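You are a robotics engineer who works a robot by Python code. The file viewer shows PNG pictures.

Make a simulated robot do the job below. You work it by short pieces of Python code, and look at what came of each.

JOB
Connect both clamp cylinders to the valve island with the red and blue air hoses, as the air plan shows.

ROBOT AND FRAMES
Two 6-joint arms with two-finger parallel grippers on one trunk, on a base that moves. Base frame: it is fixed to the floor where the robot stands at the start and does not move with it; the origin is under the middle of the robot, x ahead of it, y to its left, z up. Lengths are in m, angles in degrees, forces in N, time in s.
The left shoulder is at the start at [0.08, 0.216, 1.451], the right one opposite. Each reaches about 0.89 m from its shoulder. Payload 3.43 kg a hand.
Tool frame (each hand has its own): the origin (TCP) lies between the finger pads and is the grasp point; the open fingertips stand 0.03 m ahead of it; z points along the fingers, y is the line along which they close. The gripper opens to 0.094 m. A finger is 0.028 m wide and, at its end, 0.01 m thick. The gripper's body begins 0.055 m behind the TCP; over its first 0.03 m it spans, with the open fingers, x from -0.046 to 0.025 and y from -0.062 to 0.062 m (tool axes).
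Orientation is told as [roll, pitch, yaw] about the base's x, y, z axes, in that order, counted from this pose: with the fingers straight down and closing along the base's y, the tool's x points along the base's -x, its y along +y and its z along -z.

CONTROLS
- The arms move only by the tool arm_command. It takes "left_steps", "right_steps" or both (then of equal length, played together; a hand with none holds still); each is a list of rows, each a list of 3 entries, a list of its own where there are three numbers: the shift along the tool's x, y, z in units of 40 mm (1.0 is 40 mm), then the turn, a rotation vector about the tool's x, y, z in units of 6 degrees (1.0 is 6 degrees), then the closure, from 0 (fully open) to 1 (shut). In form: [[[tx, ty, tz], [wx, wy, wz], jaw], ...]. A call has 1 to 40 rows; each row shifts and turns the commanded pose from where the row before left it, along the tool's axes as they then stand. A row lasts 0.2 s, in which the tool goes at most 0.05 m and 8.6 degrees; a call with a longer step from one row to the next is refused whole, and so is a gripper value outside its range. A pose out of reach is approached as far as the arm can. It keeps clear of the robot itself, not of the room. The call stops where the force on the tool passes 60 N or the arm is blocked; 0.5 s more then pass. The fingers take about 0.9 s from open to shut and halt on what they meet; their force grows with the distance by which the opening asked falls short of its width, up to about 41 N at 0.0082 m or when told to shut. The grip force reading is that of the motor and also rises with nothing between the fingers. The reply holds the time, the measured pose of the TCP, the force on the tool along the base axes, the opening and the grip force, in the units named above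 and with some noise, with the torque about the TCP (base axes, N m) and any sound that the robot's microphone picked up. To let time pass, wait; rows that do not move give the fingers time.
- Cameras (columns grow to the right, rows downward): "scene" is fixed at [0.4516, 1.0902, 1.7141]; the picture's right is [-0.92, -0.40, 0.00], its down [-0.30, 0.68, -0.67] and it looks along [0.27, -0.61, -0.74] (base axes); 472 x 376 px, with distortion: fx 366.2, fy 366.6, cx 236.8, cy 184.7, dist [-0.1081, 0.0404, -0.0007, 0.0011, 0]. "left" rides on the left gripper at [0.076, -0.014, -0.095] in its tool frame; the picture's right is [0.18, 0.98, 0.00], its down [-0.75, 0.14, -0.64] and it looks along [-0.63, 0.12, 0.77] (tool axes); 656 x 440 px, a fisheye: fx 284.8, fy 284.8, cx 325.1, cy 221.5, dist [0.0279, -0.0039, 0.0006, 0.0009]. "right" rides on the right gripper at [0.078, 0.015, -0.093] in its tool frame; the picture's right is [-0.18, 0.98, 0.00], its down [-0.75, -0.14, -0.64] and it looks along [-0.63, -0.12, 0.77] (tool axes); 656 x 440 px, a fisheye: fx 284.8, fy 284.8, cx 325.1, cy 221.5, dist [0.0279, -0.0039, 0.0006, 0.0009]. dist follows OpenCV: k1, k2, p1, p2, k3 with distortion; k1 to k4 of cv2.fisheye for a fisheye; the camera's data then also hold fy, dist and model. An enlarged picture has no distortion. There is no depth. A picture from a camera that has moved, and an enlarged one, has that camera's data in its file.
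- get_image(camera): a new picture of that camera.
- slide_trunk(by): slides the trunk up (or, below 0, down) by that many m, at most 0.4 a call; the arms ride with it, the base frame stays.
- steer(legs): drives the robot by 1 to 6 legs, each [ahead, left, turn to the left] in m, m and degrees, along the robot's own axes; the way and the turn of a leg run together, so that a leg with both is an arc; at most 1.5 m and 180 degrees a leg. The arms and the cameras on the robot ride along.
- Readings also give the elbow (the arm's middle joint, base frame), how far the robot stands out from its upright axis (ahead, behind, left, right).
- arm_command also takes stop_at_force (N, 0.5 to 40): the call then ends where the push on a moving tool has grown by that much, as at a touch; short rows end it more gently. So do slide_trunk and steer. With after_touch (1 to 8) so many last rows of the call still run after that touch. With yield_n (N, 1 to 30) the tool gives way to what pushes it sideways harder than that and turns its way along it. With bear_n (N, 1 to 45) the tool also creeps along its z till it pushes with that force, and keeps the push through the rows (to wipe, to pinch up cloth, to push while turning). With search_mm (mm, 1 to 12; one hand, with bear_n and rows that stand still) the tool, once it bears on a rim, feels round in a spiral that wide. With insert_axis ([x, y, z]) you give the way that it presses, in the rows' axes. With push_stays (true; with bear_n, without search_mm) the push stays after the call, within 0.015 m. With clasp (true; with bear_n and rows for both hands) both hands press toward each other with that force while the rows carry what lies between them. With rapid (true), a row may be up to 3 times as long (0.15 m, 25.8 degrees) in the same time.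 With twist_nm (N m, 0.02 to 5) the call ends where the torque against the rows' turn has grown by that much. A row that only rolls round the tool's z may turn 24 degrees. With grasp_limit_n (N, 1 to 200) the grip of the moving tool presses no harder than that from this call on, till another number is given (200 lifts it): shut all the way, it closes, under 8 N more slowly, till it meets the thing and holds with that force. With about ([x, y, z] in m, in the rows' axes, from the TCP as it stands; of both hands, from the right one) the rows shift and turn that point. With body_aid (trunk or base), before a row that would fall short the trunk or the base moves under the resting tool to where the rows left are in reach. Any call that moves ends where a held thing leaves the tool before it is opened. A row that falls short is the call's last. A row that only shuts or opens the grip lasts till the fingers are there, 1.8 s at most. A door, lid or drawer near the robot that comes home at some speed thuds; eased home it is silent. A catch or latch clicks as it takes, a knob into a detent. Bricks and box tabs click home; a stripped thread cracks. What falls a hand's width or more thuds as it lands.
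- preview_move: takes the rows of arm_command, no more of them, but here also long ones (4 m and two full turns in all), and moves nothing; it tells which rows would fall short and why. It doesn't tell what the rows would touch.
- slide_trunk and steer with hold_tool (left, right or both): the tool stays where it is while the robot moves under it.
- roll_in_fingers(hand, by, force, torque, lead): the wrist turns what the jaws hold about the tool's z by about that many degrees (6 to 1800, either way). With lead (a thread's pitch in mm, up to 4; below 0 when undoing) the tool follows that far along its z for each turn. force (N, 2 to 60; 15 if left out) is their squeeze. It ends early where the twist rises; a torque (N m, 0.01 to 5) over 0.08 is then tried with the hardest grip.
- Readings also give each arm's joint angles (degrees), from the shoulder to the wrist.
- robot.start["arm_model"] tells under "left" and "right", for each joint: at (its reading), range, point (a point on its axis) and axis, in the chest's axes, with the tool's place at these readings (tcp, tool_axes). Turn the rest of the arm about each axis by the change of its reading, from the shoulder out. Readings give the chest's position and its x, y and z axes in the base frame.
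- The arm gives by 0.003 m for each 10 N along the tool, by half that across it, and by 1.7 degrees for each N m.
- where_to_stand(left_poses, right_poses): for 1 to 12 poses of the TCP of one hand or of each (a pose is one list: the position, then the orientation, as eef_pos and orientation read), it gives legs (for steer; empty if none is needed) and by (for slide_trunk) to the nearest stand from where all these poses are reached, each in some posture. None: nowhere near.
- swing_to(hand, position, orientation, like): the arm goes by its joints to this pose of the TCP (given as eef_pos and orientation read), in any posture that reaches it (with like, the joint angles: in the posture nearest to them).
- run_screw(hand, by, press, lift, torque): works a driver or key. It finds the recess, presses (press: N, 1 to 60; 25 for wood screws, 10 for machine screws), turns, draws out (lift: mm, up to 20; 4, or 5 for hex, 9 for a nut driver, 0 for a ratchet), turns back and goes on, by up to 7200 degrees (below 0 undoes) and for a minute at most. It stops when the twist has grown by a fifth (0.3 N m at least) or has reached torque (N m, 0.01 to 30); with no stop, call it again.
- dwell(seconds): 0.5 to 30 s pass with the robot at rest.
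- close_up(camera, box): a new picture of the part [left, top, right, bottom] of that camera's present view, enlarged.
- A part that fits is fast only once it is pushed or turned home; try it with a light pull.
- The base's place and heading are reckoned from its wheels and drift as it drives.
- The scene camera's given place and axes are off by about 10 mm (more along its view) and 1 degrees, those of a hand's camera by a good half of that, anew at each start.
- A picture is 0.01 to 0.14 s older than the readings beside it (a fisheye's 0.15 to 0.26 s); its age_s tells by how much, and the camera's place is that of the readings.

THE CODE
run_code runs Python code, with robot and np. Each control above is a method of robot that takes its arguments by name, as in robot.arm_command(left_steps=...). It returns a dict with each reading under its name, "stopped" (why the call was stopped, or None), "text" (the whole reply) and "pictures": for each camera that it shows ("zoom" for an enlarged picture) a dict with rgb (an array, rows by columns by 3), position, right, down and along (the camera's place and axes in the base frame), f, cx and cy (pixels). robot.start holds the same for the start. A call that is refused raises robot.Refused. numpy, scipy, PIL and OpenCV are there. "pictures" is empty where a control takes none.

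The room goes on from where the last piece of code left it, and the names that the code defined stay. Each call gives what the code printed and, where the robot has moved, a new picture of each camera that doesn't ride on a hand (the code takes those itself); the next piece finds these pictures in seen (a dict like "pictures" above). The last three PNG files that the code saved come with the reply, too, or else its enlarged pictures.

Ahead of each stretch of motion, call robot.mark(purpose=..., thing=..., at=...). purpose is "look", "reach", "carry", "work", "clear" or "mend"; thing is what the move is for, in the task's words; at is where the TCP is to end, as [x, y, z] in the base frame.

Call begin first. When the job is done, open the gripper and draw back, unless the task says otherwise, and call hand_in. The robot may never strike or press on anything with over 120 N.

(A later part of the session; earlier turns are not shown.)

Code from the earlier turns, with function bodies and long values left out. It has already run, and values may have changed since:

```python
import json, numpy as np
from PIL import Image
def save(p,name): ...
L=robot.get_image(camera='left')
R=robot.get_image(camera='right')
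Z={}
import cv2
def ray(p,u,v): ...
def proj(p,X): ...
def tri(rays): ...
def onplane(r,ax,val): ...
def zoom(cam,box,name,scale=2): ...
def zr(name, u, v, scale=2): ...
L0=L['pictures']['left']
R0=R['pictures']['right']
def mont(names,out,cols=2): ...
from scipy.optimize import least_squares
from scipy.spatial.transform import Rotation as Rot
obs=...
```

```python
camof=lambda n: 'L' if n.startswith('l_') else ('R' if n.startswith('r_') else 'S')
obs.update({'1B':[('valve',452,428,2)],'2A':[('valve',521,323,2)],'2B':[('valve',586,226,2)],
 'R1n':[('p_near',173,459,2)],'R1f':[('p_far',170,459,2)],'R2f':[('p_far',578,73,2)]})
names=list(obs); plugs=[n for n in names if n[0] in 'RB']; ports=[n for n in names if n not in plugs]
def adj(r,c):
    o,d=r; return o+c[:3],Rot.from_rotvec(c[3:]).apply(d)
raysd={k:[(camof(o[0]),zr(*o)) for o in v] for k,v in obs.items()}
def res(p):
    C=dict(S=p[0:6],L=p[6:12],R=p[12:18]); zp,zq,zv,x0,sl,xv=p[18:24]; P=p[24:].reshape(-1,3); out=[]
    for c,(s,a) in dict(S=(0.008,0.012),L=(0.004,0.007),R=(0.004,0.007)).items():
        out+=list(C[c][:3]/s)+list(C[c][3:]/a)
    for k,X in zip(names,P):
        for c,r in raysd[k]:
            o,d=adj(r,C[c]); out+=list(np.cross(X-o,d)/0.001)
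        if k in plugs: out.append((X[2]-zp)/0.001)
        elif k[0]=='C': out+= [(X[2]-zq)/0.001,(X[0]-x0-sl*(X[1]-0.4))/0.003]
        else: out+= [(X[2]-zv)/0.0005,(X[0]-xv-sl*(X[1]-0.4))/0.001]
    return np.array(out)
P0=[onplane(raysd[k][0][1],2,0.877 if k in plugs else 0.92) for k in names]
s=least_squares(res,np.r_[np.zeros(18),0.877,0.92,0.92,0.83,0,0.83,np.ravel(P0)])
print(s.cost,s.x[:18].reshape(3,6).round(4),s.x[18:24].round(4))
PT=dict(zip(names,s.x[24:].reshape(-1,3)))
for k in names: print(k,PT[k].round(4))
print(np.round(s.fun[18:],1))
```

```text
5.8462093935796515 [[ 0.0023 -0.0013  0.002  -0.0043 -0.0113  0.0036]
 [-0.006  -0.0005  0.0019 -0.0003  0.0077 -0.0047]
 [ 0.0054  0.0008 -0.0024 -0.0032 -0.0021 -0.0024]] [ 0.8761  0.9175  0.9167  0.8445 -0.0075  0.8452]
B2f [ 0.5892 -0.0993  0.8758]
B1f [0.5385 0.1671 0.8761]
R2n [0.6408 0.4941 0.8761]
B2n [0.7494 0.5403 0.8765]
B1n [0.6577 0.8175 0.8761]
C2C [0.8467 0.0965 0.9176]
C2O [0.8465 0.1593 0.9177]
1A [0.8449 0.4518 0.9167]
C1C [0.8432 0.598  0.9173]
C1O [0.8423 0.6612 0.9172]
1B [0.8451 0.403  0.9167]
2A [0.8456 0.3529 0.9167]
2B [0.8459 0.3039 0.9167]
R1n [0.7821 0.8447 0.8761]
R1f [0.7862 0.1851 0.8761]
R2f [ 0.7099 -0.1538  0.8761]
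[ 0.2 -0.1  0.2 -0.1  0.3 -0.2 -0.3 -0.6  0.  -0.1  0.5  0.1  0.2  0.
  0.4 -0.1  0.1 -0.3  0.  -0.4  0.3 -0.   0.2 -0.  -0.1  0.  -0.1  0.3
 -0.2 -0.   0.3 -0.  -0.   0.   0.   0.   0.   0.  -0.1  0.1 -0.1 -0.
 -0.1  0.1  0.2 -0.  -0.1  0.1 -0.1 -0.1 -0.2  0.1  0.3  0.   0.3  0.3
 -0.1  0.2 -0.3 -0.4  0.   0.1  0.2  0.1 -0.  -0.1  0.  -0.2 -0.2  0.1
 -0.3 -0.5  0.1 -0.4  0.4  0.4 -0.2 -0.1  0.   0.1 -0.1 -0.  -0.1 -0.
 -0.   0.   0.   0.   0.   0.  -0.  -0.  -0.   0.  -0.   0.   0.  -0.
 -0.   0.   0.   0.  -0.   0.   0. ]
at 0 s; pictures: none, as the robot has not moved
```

```python
CAL=dict(S=s.x[0:6].copy(),L=s.x[6:12].copy(),R=s.x[12:18].copy())
def sr(n,u,v,sc=2): return adj(zr(n,u,v,sc),CAL[camof(n)])
xf=0.8452
print('valve face top near',onplane(sr('valve',322,503),0,xf),'bottom',onplane(sr('valve',346,685),0,xf),'far top',onplane(sr('valve',615,82),0,xf))
print('clamp face top',onplane(sr('c_near',400,510),0,0.8425),'bottom',onplane(sr('c_near',445,665),0,0.8425),onplane(sr('c_near',610,210),0,0.8425))
for xx in (0.85,0.855): print('grey block top',onplane(sr('c_near',488,230),0,xx),'bottom',onplane(sr('c_near',510,305),0,xx),'solenoid',onplane(sr('valve',314,433),0,xx),onplane(sr('valve',318,474),0,xx))
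print('grey block tri',tri([sr('c_far',543,195),sr('l_c2',848-656,572,1)]))
S0=robot.start['pictures']['scene']
def sray(u,v,p=None): return adj(ray(S0 if p is None else p,u,v),CAL['S'])
zt=0.868
for uv in [(263,374),(320,215),(359,105),(215,75),(7,318)]: print(uv,onplane(sray(*uv),2,zt))
# robot base outline from right camera
for uv in [(560,312),(620,303),(700,280),(730,268),(790,200)]:
    print('base',[onplane(sr('r_a',*uv),2,z).round(3) for z in (0.1,0.2,0.3)])
for uv in [(1015,400),(615,482),(625,510),(1000,415)]:
    print('leg/shelf',[onplane(sr('r_a',*uv),2,z).round(3) for z in (0.0,0.15,0.25)])
# top view
def topview(p,c,z,x0=0.44,x1=1.0,y0=-0.25,y1=0.95,ppm=1000):
    ys=np.arange(y1,y0,-1/ppm); xs=np.arange(x1,x0,-1/ppm); YY,XX=np.meshgrid(ys,xs)
    P=np.stack([XX,YY,np.full_like(XX,z)],-1).reshape(-1,3)-(p['position']+c[:3])
    P=Rot.from_rotvec(c[3:]).inv().apply(P); C=np.stack([P@p['right'],P@p['down'],P@p['along']],-1)
    K=np.array([[p['f'],0,p['cx']],[0,p.get('fy',p['f']),p['cy']],[0,0,1]])
    x=C[:,0]/C[:,2];y=C[:,1]/C[:,2]
    if p.get('model')=='radial':
        k1,k2,p1,p2,k3=p['dist'];r2=x*x+y*y;g=1+k1*r2+k2*r2*r2
        x,y=x*g+2*p1*x*y+p2*(r2+2*x*x),y*g+p1*(r2+2*y*y)+2*p2*x*y
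    u=(K[0,0]*x+K[0,2]).reshape(XX.shape).astype('f4');v=(K[1,1]*y+K[1,2]).reshape(XX.shape).astype('f4')
    im=cv2.remap(p['rgb'],u,v,cv2.INTER_CUBIC)
    for yy in np.arange(np.ceil(y0*10)/10,y1,0.1):
        c_=int((y1-yy)*ppm); cv2.line(im,(c_,0),(c_,im.shape[0]),(0,0,0),1); cv2.putText(im,'%.1f'%yy,(c_+2,im.shape[0]-5),0,0.45,(255,255,0),1)
    for xx in np.arange(np.ceil(x0*10)/10,x1,0.1):
        r_=int((x1-xx)*ppm); cv2.line(im,(0,r_),(im.shape[1],r_),(0,0,0),1); cv2.putText(im,'%.1f'%xx,(2,r_-2),0,0.45,(255,255,0),1)
    return im
Image.fromarray(topview(S0,CAL['S'],0.873)).save('top.png')
zoom('left',[130,140,260,290],'l_f1',1); zoom('left',[385,170,515,320],'l_f2',1); mont(['l_f1','l_f2'],'m1.png')
zoom('right',[130,140,270,290],'r_f1',1); zoom('right',[410,110,550,260],'r_f2',1); mont(['r_f1','r_f2'],'m2.png')
```

```text
valve face top near [0.8452     0.48037933 0.95849153] bottom [0.8452     0.47928642 0.87751904] far top [0.8452     0.28050279 0.95910944]
clamp face top [0.8425     0.69083522 0.96089144] bottom [0.8425     0.69023742 0.88097606] [0.8425     0.57392303 0.96043801]
grey block top [0.85       0.62071641 0.99982883] bottom [0.85       0.61843433 0.9632495 ] solenoid [0.85       0.47267415 0.97779047] [0.85       0.47317176 0.96152597]
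grey block top [0.855      0.61480651 0.99078778] bottom [0.855      0.61249564 0.95374673] solenoid [0.855      0.46489562 0.96847124] [0.855      0.46539951 0.95200144]
grey block tri (array([0.85895306, 0.11292722, 0.99280027]), [0.0002816045698984576, 0.0002816045698986903])
(263, 374) [0.49779536 0.86735892 0.868     ]
(320, 215) [0.50306753 0.39266314 0.868     ]
(359, 105) [ 0.50291588 -0.20817902  0.868     ]
(215, 75) [ 1.12847709 -0.18111236  0.868     ]
(7, 318) [1.11565842 1.0127301  0.868     ]
base [array([ 0.21 , -0.164,  0.1  ]), array([ 0.228, -0.146,  0.2  ]), array([ 0.246, -0.128,  0.3  ])]
base [array([ 0.221, -0.033,  0.1  ]), array([ 0.238, -0.028,  0.2  ]), array([ 0.255, -0.023,  0.3  ])]
base [array([0.222, 0.139, 0.1  ]), array([0.239, 0.127, 0.2  ]), array([0.256, 0.114, 0.3  ])]
base [array([0.218, 0.201, 0.1  ]), array([0.235, 0.182, 0.2  ]), array([0.252, 0.164, 0.3  ])]
base [array([0.157, 0.314, 0.1  ]), array([0.181, 0.284, 0.2  ]), array([0.204, 0.254, 0.3  ])]
leg/shelf [array([0.576, 0.974, 0.   ]), array([0.55 , 0.843, 0.15 ]), array([0.533, 0.755, 0.25 ])]
leg/shelf [array([ 0.564, -0.151,  0.   ]), array([ 0.54 , -0.128,  0.15 ]), array([ 0.524, -0.113,  0.25 ])]
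leg/shelf [array([ 0.65 , -0.141,  0.   ]), array([ 0.614, -0.119,  0.15 ]), array([ 0.59 , -0.105,  0.25 ])]
leg/shelf [array([0.605, 0.951, 0.   ]), array([0.575, 0.823, 0.15 ]), array([0.555, 0.737, 0.25 ])]
l_f1 (656, 656, 3) f 1033.3 876.3 357.6 [0.3748 0.4386 1.0955] [ 0.6319  0.1179 -0.766 ]
l_f2 (656, 656, 3) f 1035.5 -202.8 220.1 [0.3748 0.4386 1.0955] [ 0.6319  0.1179 -0.766 ]
r_f1 (656, 656, 3) f 1033.3 857.4 357.6 [0.3832 0.0171 1.0932] [ 0.6327 -0.1195 -0.7652]
r_f2 (656, 656, 3) f 882.9 -271.9 482.9 [0.3832 0.0171 1.0932] [ 0.6327 -0.1195 -0.7652]
at 0 s; pictures: r_f1.png, r_f2.png, m2.png
```

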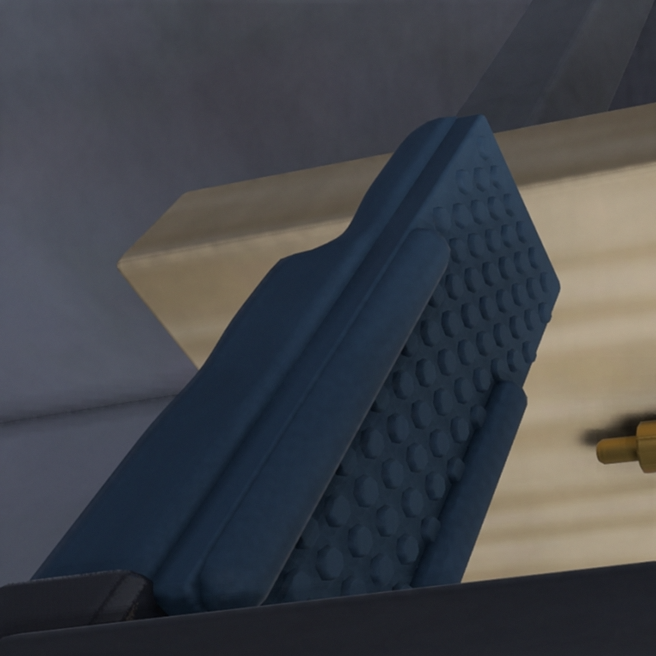

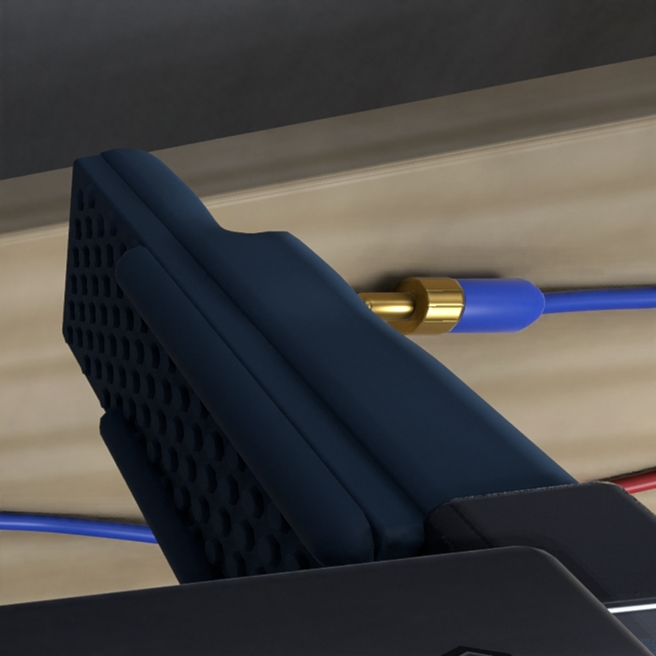

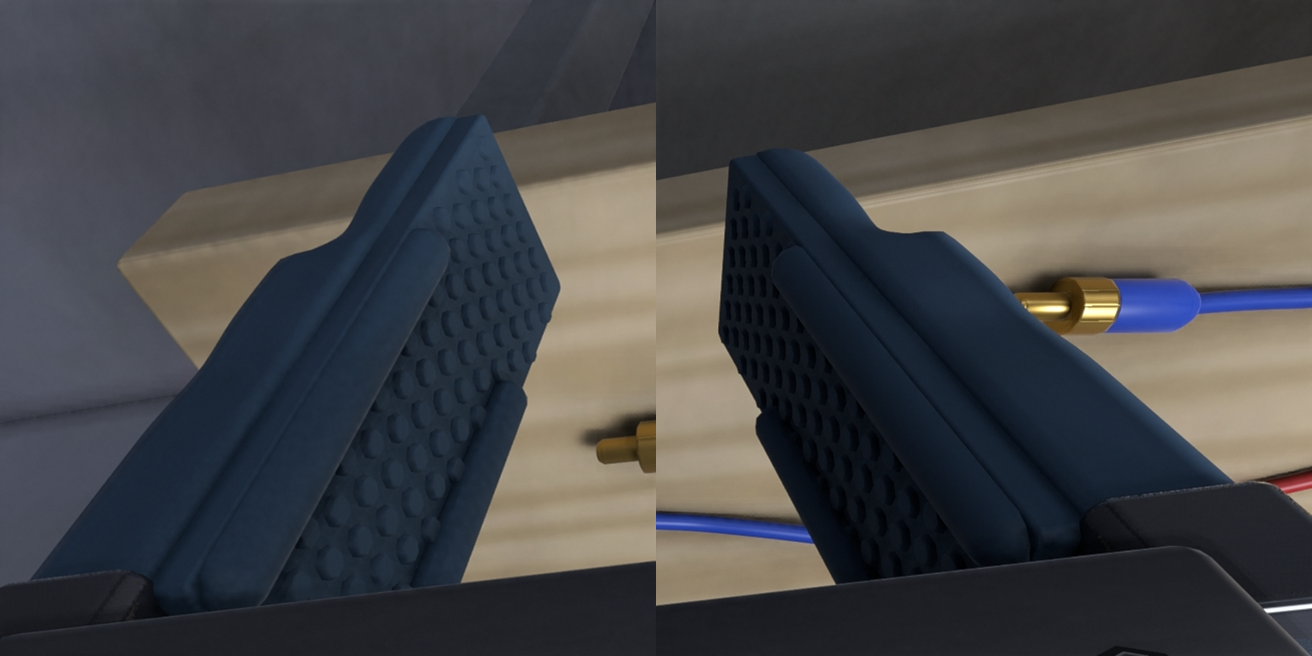

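View /workdir/runs/start0/top.png

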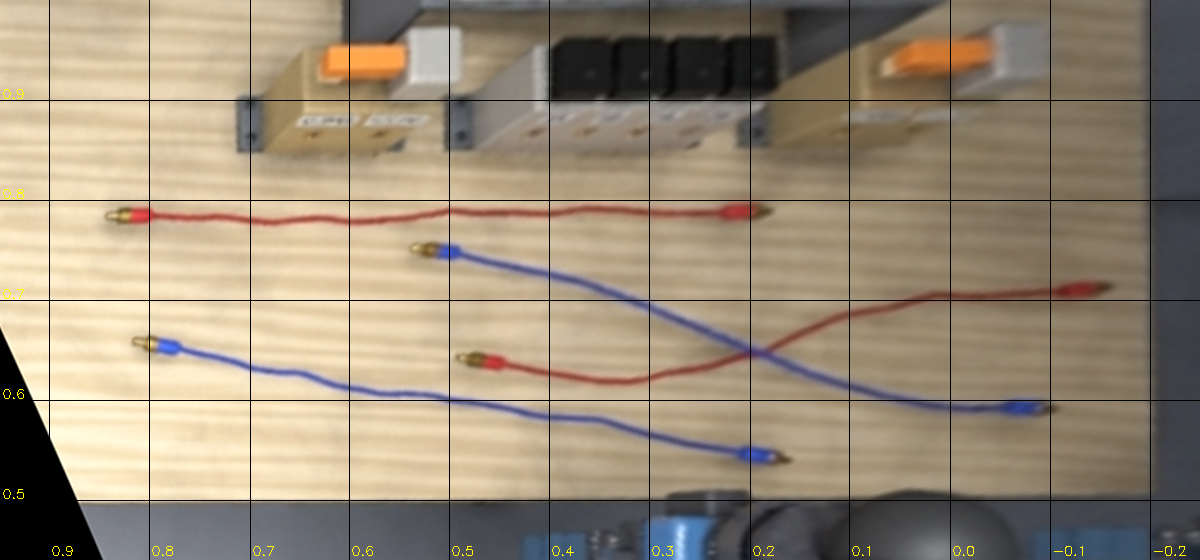

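View /workdir/runs/start0/m1.png

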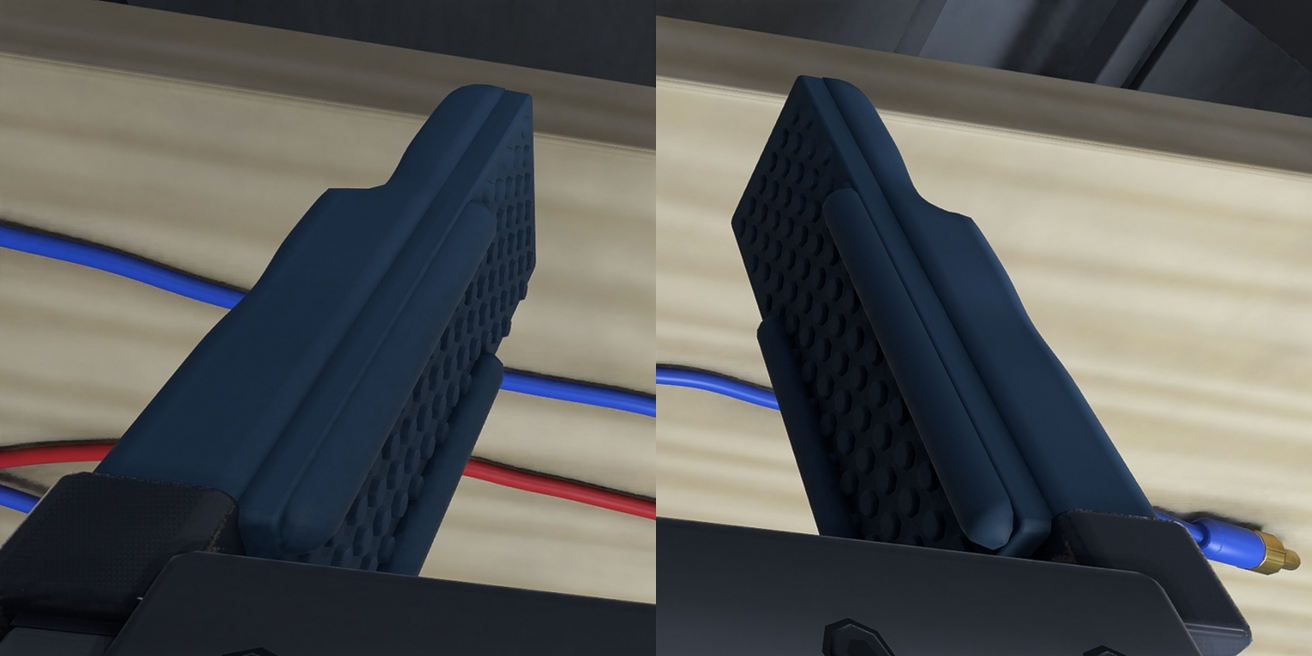

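```python
RD=np.diag([-1.,1,-1])
def Rm(o): return Rot.from_euler('xyz',o,degrees=True).as_matrix()@RD
def ori(Rx): return Rot.from_matrix(Rx@RD).as_euler('xyz',degrees=True)
st=robot.start
for h,pre,p0 in (('left','l',L0),('right','r',R0)):
    T=np.array(st[h+'_eef_pos']);Rt=Rm(st[h+'_orientation'])
    print(h,'cam in tool',Rt.T@(p0['position']-T),Rt.T@p0['right'],Rt.T@p0['down'],Rt.T@p0['along'])
    pts={'l':[('l_f1',531,95,-1),('l_f1',535,268,-1),('l_f2',143,76,1),('l_f2',76,223,1),('l_f1',485,203,-1),('l_f1',498,357,-1)],
         'r':[('r_f1',485,116,-1),('r_f1',560,288,-1),('r_f2',74,160,1),('r_f2',63,335,1),('r_f1',440,232,-1),('r_f1',520,388,-1)]}[pre]
    for n,u,v,sg in pts:
        o,d=zr(n,u,v,1); o=Rt.T@(o-T); d=Rt.T@d
        print(n,'on y',onplane((o,d),1,sg*0.047).round(4),'on z',onplane((o,d),2,0.03).round(4))
print(robot.where_to_stand(left_poses=[[0.785,0.82,0.9,0,-15,90],[0.82,0.66,0.94,0,-15,0]],right_poses=[[0.71,-0.13,0.9,0,-15,-90],[0.82,0.1,0.94,0,-15,0],[0.54,0.19,0.9,0,-15,-100]])['text'])
```

```text
left cam in tool [ 0.07754515 -0.01273507 -0.0957648 ] [1.85015271e-01 9.82678584e-01 2.22912741e-04] [-0.75173059  0.14181419 -0.644113  ] [-0.63302922  0.11900269  0.76489632]
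l_f1 on y [ 0.0072 -0.047   0.0339] on z [ 0.0093 -0.046   0.03  ]
l_f1 on y [-0.0214 -0.047   0.0333] on z [-0.0188 -0.0461  0.03  ]
l_f2 on y [0.0123 0.047  0.0237] on z [0.0089 0.0502 0.03  ]
l_f2 on y [-0.0135  0.047   0.023 ] on z [-0.0189  0.0505  0.03  ]
l_f1 on y [ 0.0038 -0.047   0.0118] on z [-0.0087 -0.0528  0.03  ]
l_f1 on y [-0.0221 -0.047   0.0131] on z [-0.0376 -0.0523  0.03  ]
right cam in tool [ 0.07693555  0.01473402 -0.09226586] [-1.86416140e-01  9.82476141e-01  4.74643346e-04] [-0.75072832 -0.14201245 -0.64521125] [-0.63382503 -0.12060409  0.76409493]
r_f1 on y [ 0.0222 -0.047   0.0357] on z [ 0.0247 -0.0443  0.03  ]
r_f1 on y [-0.0061 -0.047   0.0343] on z [-0.0033 -0.0449  0.03  ]
r_f2 on y [0.0328 0.047  0.0098] on z [0.0241 0.0534 0.03  ]
r_f2 on y [0.0092 0.047  0.0098] on z [-0.0042  0.0534  0.03  ]
r_f1 on y [ 0.0193 -0.047   0.0117] on z [ 0.0091 -0.0579  0.03  ]
r_f1 on y [-0.0055 -0.047   0.0109] on z [-0.0207 -0.0584  0.03  ]
legs: [[0.225, 0.525, 0.0]]
by: -0.1
at 0 s; pictures: scene
```

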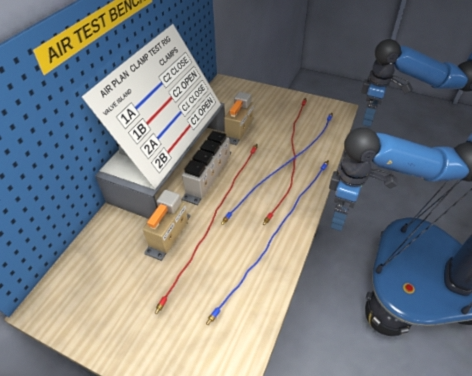

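```python
AM=robot.start['arm_model']
def fk(h,q):
    m=AM[h]; Rr=np.eye(3); t=np.zeros(3); pts=[]
    for i in range(7):
        a=np.array(m['axis'][i]); p=np.array(m['point'][i]); pts.append(Rr@p+t)
        if np.linalg.norm(a)<0.5: continue
        Ri=Rot.from_rotvec(a/np.linalg.norm(a)*np.radians(q[i]-m['at'][i])).as_matrix()
        t=t+Rr@(p-Ri@p); Rr=Rr@Ri
    return Rr@np.array(m['tcp'])+t, Rr@np.array(m['tool_axes']).T, pts
def ik(h,P,Rt,chest,q0=None):
    q0=np.array(AM[h]['at'] if q0 is None else q0,float); idx=[0,1,3,4,5,6]
    def f(x):
        q=q0.copy(); q[idx]=x; p,Rr,_=fk(h,q)
        return np.r_[(p+chest-P)*1000,Rot.from_matrix(Rr@Rt.T).as_rotvec()*200]
    s=least_squares(f,q0[idx]); q=q0.copy(); q[idx]=s.x
    return q,np.linalg.norm(s.fun)
def gpose(G,yaw,tilt,d=0.022):
    Rt=Rm([0,-tilt,yaw]); return np.array(G)-d*Rt[:,2],Rt
tests=[('left',[0.785,0.81,0.876],90),('left',[0.746,0.507,0.876],80),('left',[0.638,0.46,0.876],82),('left',[0.652,0.783,0.876],78),('left',[0.82,0.661,0.917],0),('left',[0.82,0.403,0.917],0),
('right',[0.788,0.22,0.876],-90),('right',[0.591,-0.065,0.876],-93),('right',[0.709,-0.12,0.876],-86),('right',[0.544,0.2,0.876],-100),('right',[0.544,0.2,0.96],-100),('right',[0.82,0.097,0.917],0),('right',[0.82,0.353,0.917],0)]
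for bx,by,dz in [(0.16,0.35,-0.08),(0.2,0.35,-0.05),(0.2,0.35,0),(0.2,0.38,-0.1)]:
    print('stand',bx,by,dz); ch=np.array([bx,by,1.4515+dz])
    for h,G,yaw in tests:
        P,Rt=gpose(G,yaw,14); q,e=ik(h,P,Rt,ch); print('  ',h,G,q.round(0),round(e,1),(fk(h,q)[2][3]+ch).round(2))
```

```text
stand 0.16 0.35 -0.08
   left [0.785, 0.81, 0.876] [ 19.  39.   0.  54. -13. -89.  71.] 0.0 [0.48 0.65 1.11]
   left [0.746, 0.507, 0.876] [ -13.   26.    0.   77.  -14. -103.   90.] 0.0 [0.43 0.52 1.06]
   left [0.638, 0.46, 0.876] [ -22.   12.    0.   98.  -15. -112.   99.] 0.0 [0.34 0.52 1.02]
   left [0.652, 0.783, 0.876] [  22.   14.    0.   95.  -12. -101.   53.] 0.0 [0.35 0.61 1.03]
   left [0.82, 0.661, 0.917] [ 10.  31.   0.  76.   2. -93. -10.] 0.0 [0.46 0.6  1.08]
   left [0.82, 0.403, 0.917] [-17.  34.   0.  71.  -4. -91.  17.] 0.0 [0.46 0.5  1.09]
   right [0.788, 0.22, 0.876] [-14.  37.   0.  59. -14. -99. 103.] 0.0 [0.48 0.2  1.1 ]
   right [0.591, -0.065, 0.876] [  22.    6.    0.  106.  -14. -106.   66.] 0.0 [0.31 0.11 1.01]
   right [0.709, -0.12, 0.876] [ 23.  25.   0.  78. -13. -96.  61.] 0.0 [0.41 0.06 1.06]
   right [0.544, 0.2, 0.876] [ -21.   -1.    0.  114.  -14. -119.  115.] 0.0 [0.27 0.14 1.01]
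   right [0.544, 0.2, 0.96] [ -21.    4.    0.  124.  -17. -134.  110.] 0.0 [0.3  0.16 1.01]
   right [0.82, 0.097, 0.917] [  4.  30.   0.  78.   1. -94.  -4.] 0.0 [0.45 0.12 1.08]
   right [0.82, 0.353, 0.917] [-23.  38.   0.  64.  -5. -89.  22.] 0.0 [0.47 0.23 1.11]
stand 0.2 0.35 -0.05
   left [0.785, 0.81, 0.876] [ 21.  31.   0.  62. -13. -89.  69.] 0.0 [0.49 0.64 1.11]
   left [0.746, 0.507, 0.876] [ -14.   19.    0.   82.  -14. -102.   91.] 0.0 [0.43 0.53 1.07]
   left [0.638, 0.46, 0.876] [ -25.    5.    0.  101.  -14. -110.  102.] 0.0 [0.34 0.54 1.04]
   left [0.652, 0.783, 0.876] [ 24.   7.   0.  99. -11. -97.  51.] 0.0 [0.35 0.6  1.05]
   left [0.82, 0.661, 0.917] [ 11.  24.   0.  82.   3. -92. -11.] 0.0 [0.46 0.6  1.08]
   left [0.82, 0.403, 0.917] [-19.  27.   0.  78.  -4. -91.  18.] 0.0 [0.46 0.5  1.09]
   right [0.788, 0.22, 0.876] [-15.  29.   0.  67. -14. -99. 104.] 0.0 [0.48 0.19 1.1 ]
   right [0.591, -0.065, 0.876] [  25.   -1.    0.  108.  -13. -101.   65.] 0.0 [0.31 0.12 1.04]
   right [0.709, -0.12, 0.876] [ 25.  19.   0.  83. -12. -94.  59.] 0.0 [0.42 0.07 1.07]
   right [0.544, 0.2, 0.876] [ -24.   -8.    0.  115.  -13. -115.  119.] 0.0 [0.27 0.13 1.04]
   right [0.544, 0.2, 0.96] [ -24.   -4.    0.  127.  -15. -130.  115.] 0.0 [0.29 0.14 1.04]
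   right [0.82, 0.097, 0.917] [  4.  22.   0.  84.   1. -93.  -4.] 0.0 [0.45 0.12 1.08]
   right [0.82, 0.353, 0.917] [-24.  30.   0.  72.  -6. -89.  24.] 0.0 [0.47 0.22 1.11]
stand 0.2 0.35 0
   left [0.785, 0.81, 0.876] [ 21.  33.   0.  51. -13. -79.  71.] 0.0 [0.49 0.65 1.17]
   left [0.746, 0.507, 0.876] [-14.  19.   0.  74. -14. -93.  93.] 0.0 [0.43 0.53 1.12]
   left [0.638, 0.46, 0.876] [ -25.    5.    0.   93.  -14. -101.  104.] 0.0 [0.34 0.54 1.09]
   left [0.652, 0.783, 0.876] [ 24.   6.   0.  90. -11. -88.  53.] 0.0 [0.35 0.6  1.1 ]
   left [0.82, 0.661, 0.917] [ 11.  23.   0.  75.   3. -84. -11.] 0.0 [0.45 0.6  1.13]
   left [0.82, 0.403, 0.917] [-19.  26.   0.  70.  -4. -82.  19.] 0.0 [0.46 0.5  1.14]
   right [0.788, 0.22, 0.876] [-15.  30.   0.  56. -13. -90. 106.] 0.0 [0.49 0.19 1.16]
   right [0.591, -0.065, 0.876] [ 25.  -2.   0. 100. -13. -93.  67.] 0.0 [0.3  0.12 1.09]
   right [0.709, -0.12, 0.876] [ 25.  19.   0.  74. -12. -86.  61.] 0.0 [0.42 0.07 1.12]
   right [0.544, 0.2, 0.876] [ -24.   -9.    0.  107.  -12. -106.  121.] 0.0 [0.26 0.13 1.09]
   right [0.544, 0.2, 0.96] [ -24.   -7.    0.  120.  -14. -121.  117.] 0.0 [0.27 0.13 1.09]
   right [0.82, 0.097, 0.917] [  4.  21.   0.  77.   1. -84.  -4.] 0.0 [0.45 0.12 1.13]
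   right [0.82, 0.353, 0.917] [-24.  30.   0.  63.  -6. -80.  25.] 0.0 [0.47 0.22 1.16]
stand 0.2 0.38 -0.1
   left [0.785, 0.81, 0.876] [ 18.  30.   0.  74. -14. -99.  70.] 0.0 [0.48 0.66 1.06]
   left [0.746, 0.507, 0.876] [ -17.   21.    0.   88.  -15. -110.   92.] 0.0 [0.44 0.55 1.03]
   left [0.638, 0.46, 0.876] [ -28.    9.    0.  105.  -15. -118.  104.] 0.0 [0.36 0.55 1.  ]
   left [0.652, 0.783, 0.876] [  20.    7.    0.  108.  -12. -107.   53.] 0.0 [0.36 0.62 1.  ]
   left [0.82, 0.661, 0.917] [   8.   25.    0.   90.    2. -101.   -7.] 0.0 [0.46 0.62 1.04]
   left [0.82, 0.403, 0.917] [-22.  30.   0.  81.  -5. -98.  20.] 0.0 [0.48 0.52 1.06]
   right [0.788, 0.22, 0.876] [ -12.   28.    0.   77.  -14. -108.   98.] 0.0 [0.48 0.21 1.05]
   right [0.591, -0.065, 0.876] [  29.    3.    0.  113.  -13. -109.   59.] 0.0 [0.33 0.14 0.99]
   right [0.709, -0.12, 0.876] [  28.   22.    0.   87.  -12. -101.   55.] 0.0 [0.43 0.08 1.03]
   right [0.544, 0.2, 0.876] [ -18.   -8.    0.  124.  -15. -122.  111.] 0.0 [0.27 0.16 0.99]
   right [0.544, 0.2, 0.96] [ -18.   -1.    0.  134.  -19. -139.  105.] 0.0 [0.31 0.17 0.99]
   right [0.82, 0.097, 0.917] [   8.   25.    0.   90.    2. -101.   -7.] 0.0 [0.46 0.14 1.04]
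   right [0.82, 0.353, 0.917] [-21.  30.   0.  82.  -5. -98.  20.] 0.0 [0.48 0.24 1.06]
at 0 s; pictures: none, as the robot has not moved
```

```python
robot.mark(purpose='reach',thing='blue air hose',at=[0.632,0.801,1.0])
r=robot.steer(legs=[[0.18,0.35,0]]); print(r['text']); last=r
L1=robot.get_image(camera='left')['pictures']['left']; R1=robot.get_image(camera='right')['pictures']['right']
save(L1,'l.png'); save(R1,'r.png')
print(L1['position'],R1['position'])
```

```text
time: 3.1
left_eef_pos: [0.6256, 0.8061, 0.9992]
left_orientation: [-0.1, 0.0, 0.3]
left_ft_force: [-0.2, 0.3, 0.4]
left_ft_torque: [0.0, 0.04, 0.01]
left_width: 0.0938
left_finger_force: 0.1
left_joint angles: [32.5, 15.7, 0.0, 97.9, 0.0, -113.5, -32.5]
left_elbow: [0.3687, 0.6391, 1.1115]
right_eef_pos: [0.6394, 0.3555, 0.9984]
right_orientation: [-0.1, 0.0, 0.3]
right_ft_force: [-0.1, -0.1, -0.8]
right_ft_torque: [0.01, 0.01, 0.03]
right_width: 0.094
right_finger_force: 0.0
right_joint angles: [-29.7, 15.5, 0.0, 98.1, 0.0, -113.6, 29.7]
right_elbow: [0.3741, 0.2004, 1.1112]
trunk travel left (down, up): [-0.782, 0.058]
robot x, y, heading: [0.1808, 0.3511, 0.4]
stands out: [0.514, 0.39, 0.514, 0.374]
chest position: [0.1797, 0.3513, 1.451]
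chest axes: [[1.0, 0.0057, -0.0006], [-0.0057, 1.0, -0.0009], [0.0006, 0.0009, 1.0]]
[0.5505 0.7913 1.0938] [0.5637 0.3712 1.0931]
at 3 s; pictures: scene, l.png, r.png
```

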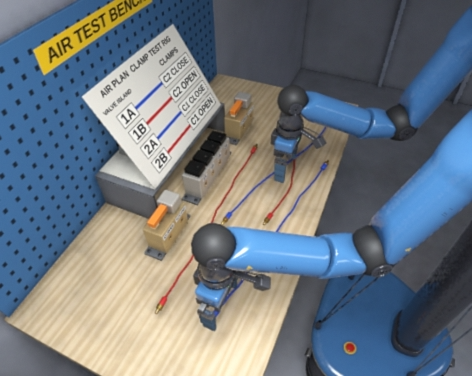

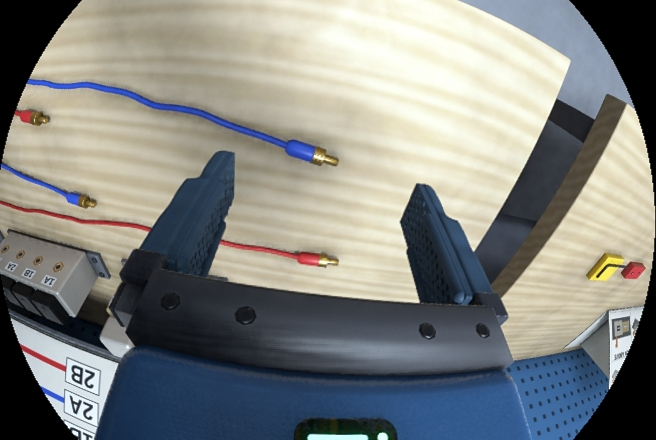

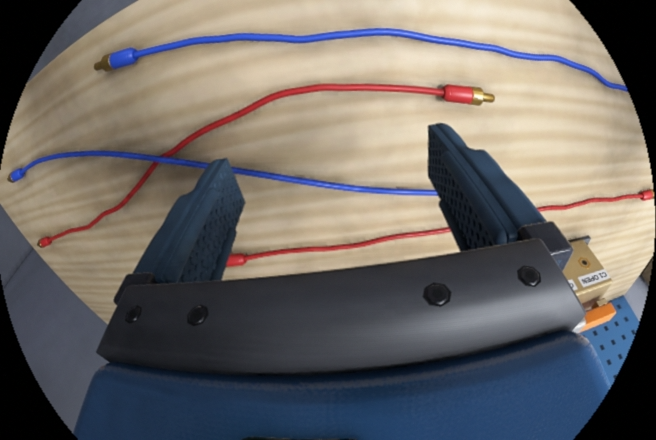

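```python
import io,contextlib
def zq(cam,u,v,half,name):
    b=[max(0,u-half),max(0,v-half),u+half,v+half]
    z=robot.close_up(camera=cam,box=[int(round(x)) for x in b])['pictures']['zoom']; Z[name]=z; return z
def mont(names,out,cols=2,sc=1):
    ims=[Image.fromarray(Z[n]['rgb']) for n in names]; w,h=ims[0].size; w*=sc;h*=sc
    M=Image.new('RGB',(w*cols,h*((len(ims)+cols-1)//cols)))
    for i,im in enumerate(ims): M.paste(im.resize((w,h),Image.LANCZOS),((i%cols)*w,(i//cols)*h))
    M.save(out)
zq('left',315,155,35,'l_1a');zq('left',318,260,35,'l_1b');zq('left',82,200,22,'l_1c');zq('left',45,262,22,'l_1d')
zq('right',470,96,35,'r_1a');zq('right',113,61,25,'r_1b');zq('right',585,265,18,'r_1c');zq('left',38,119,15,'l_1e')
mont(['l_1a','l_1b','l_1c','l_1d'],'m1.png');mont(['r_1a','r_1b','r_1c','l_1e'],'m2.png')
zq('scene',283,160,35,'s_1a');zq('scene',212,305,35,'s_1b');mont(['s_1a','s_1b'],'m3.png',sc=2)
for n in ['l_1a','l_1d','r_1a','r_1c']: print(Z[n]['f'],Z[n]['position'])
```

```text
2447.2 [0.5505 0.7913 1.0938]
1344.6 [0.5505 0.7913 1.0938]
1638.8 [0.5637 0.3712 1.0931]
1955.2 [0.5637 0.3712 1.0931]
at 3 s; pictures: m1.png, m2.png, m3.png
```

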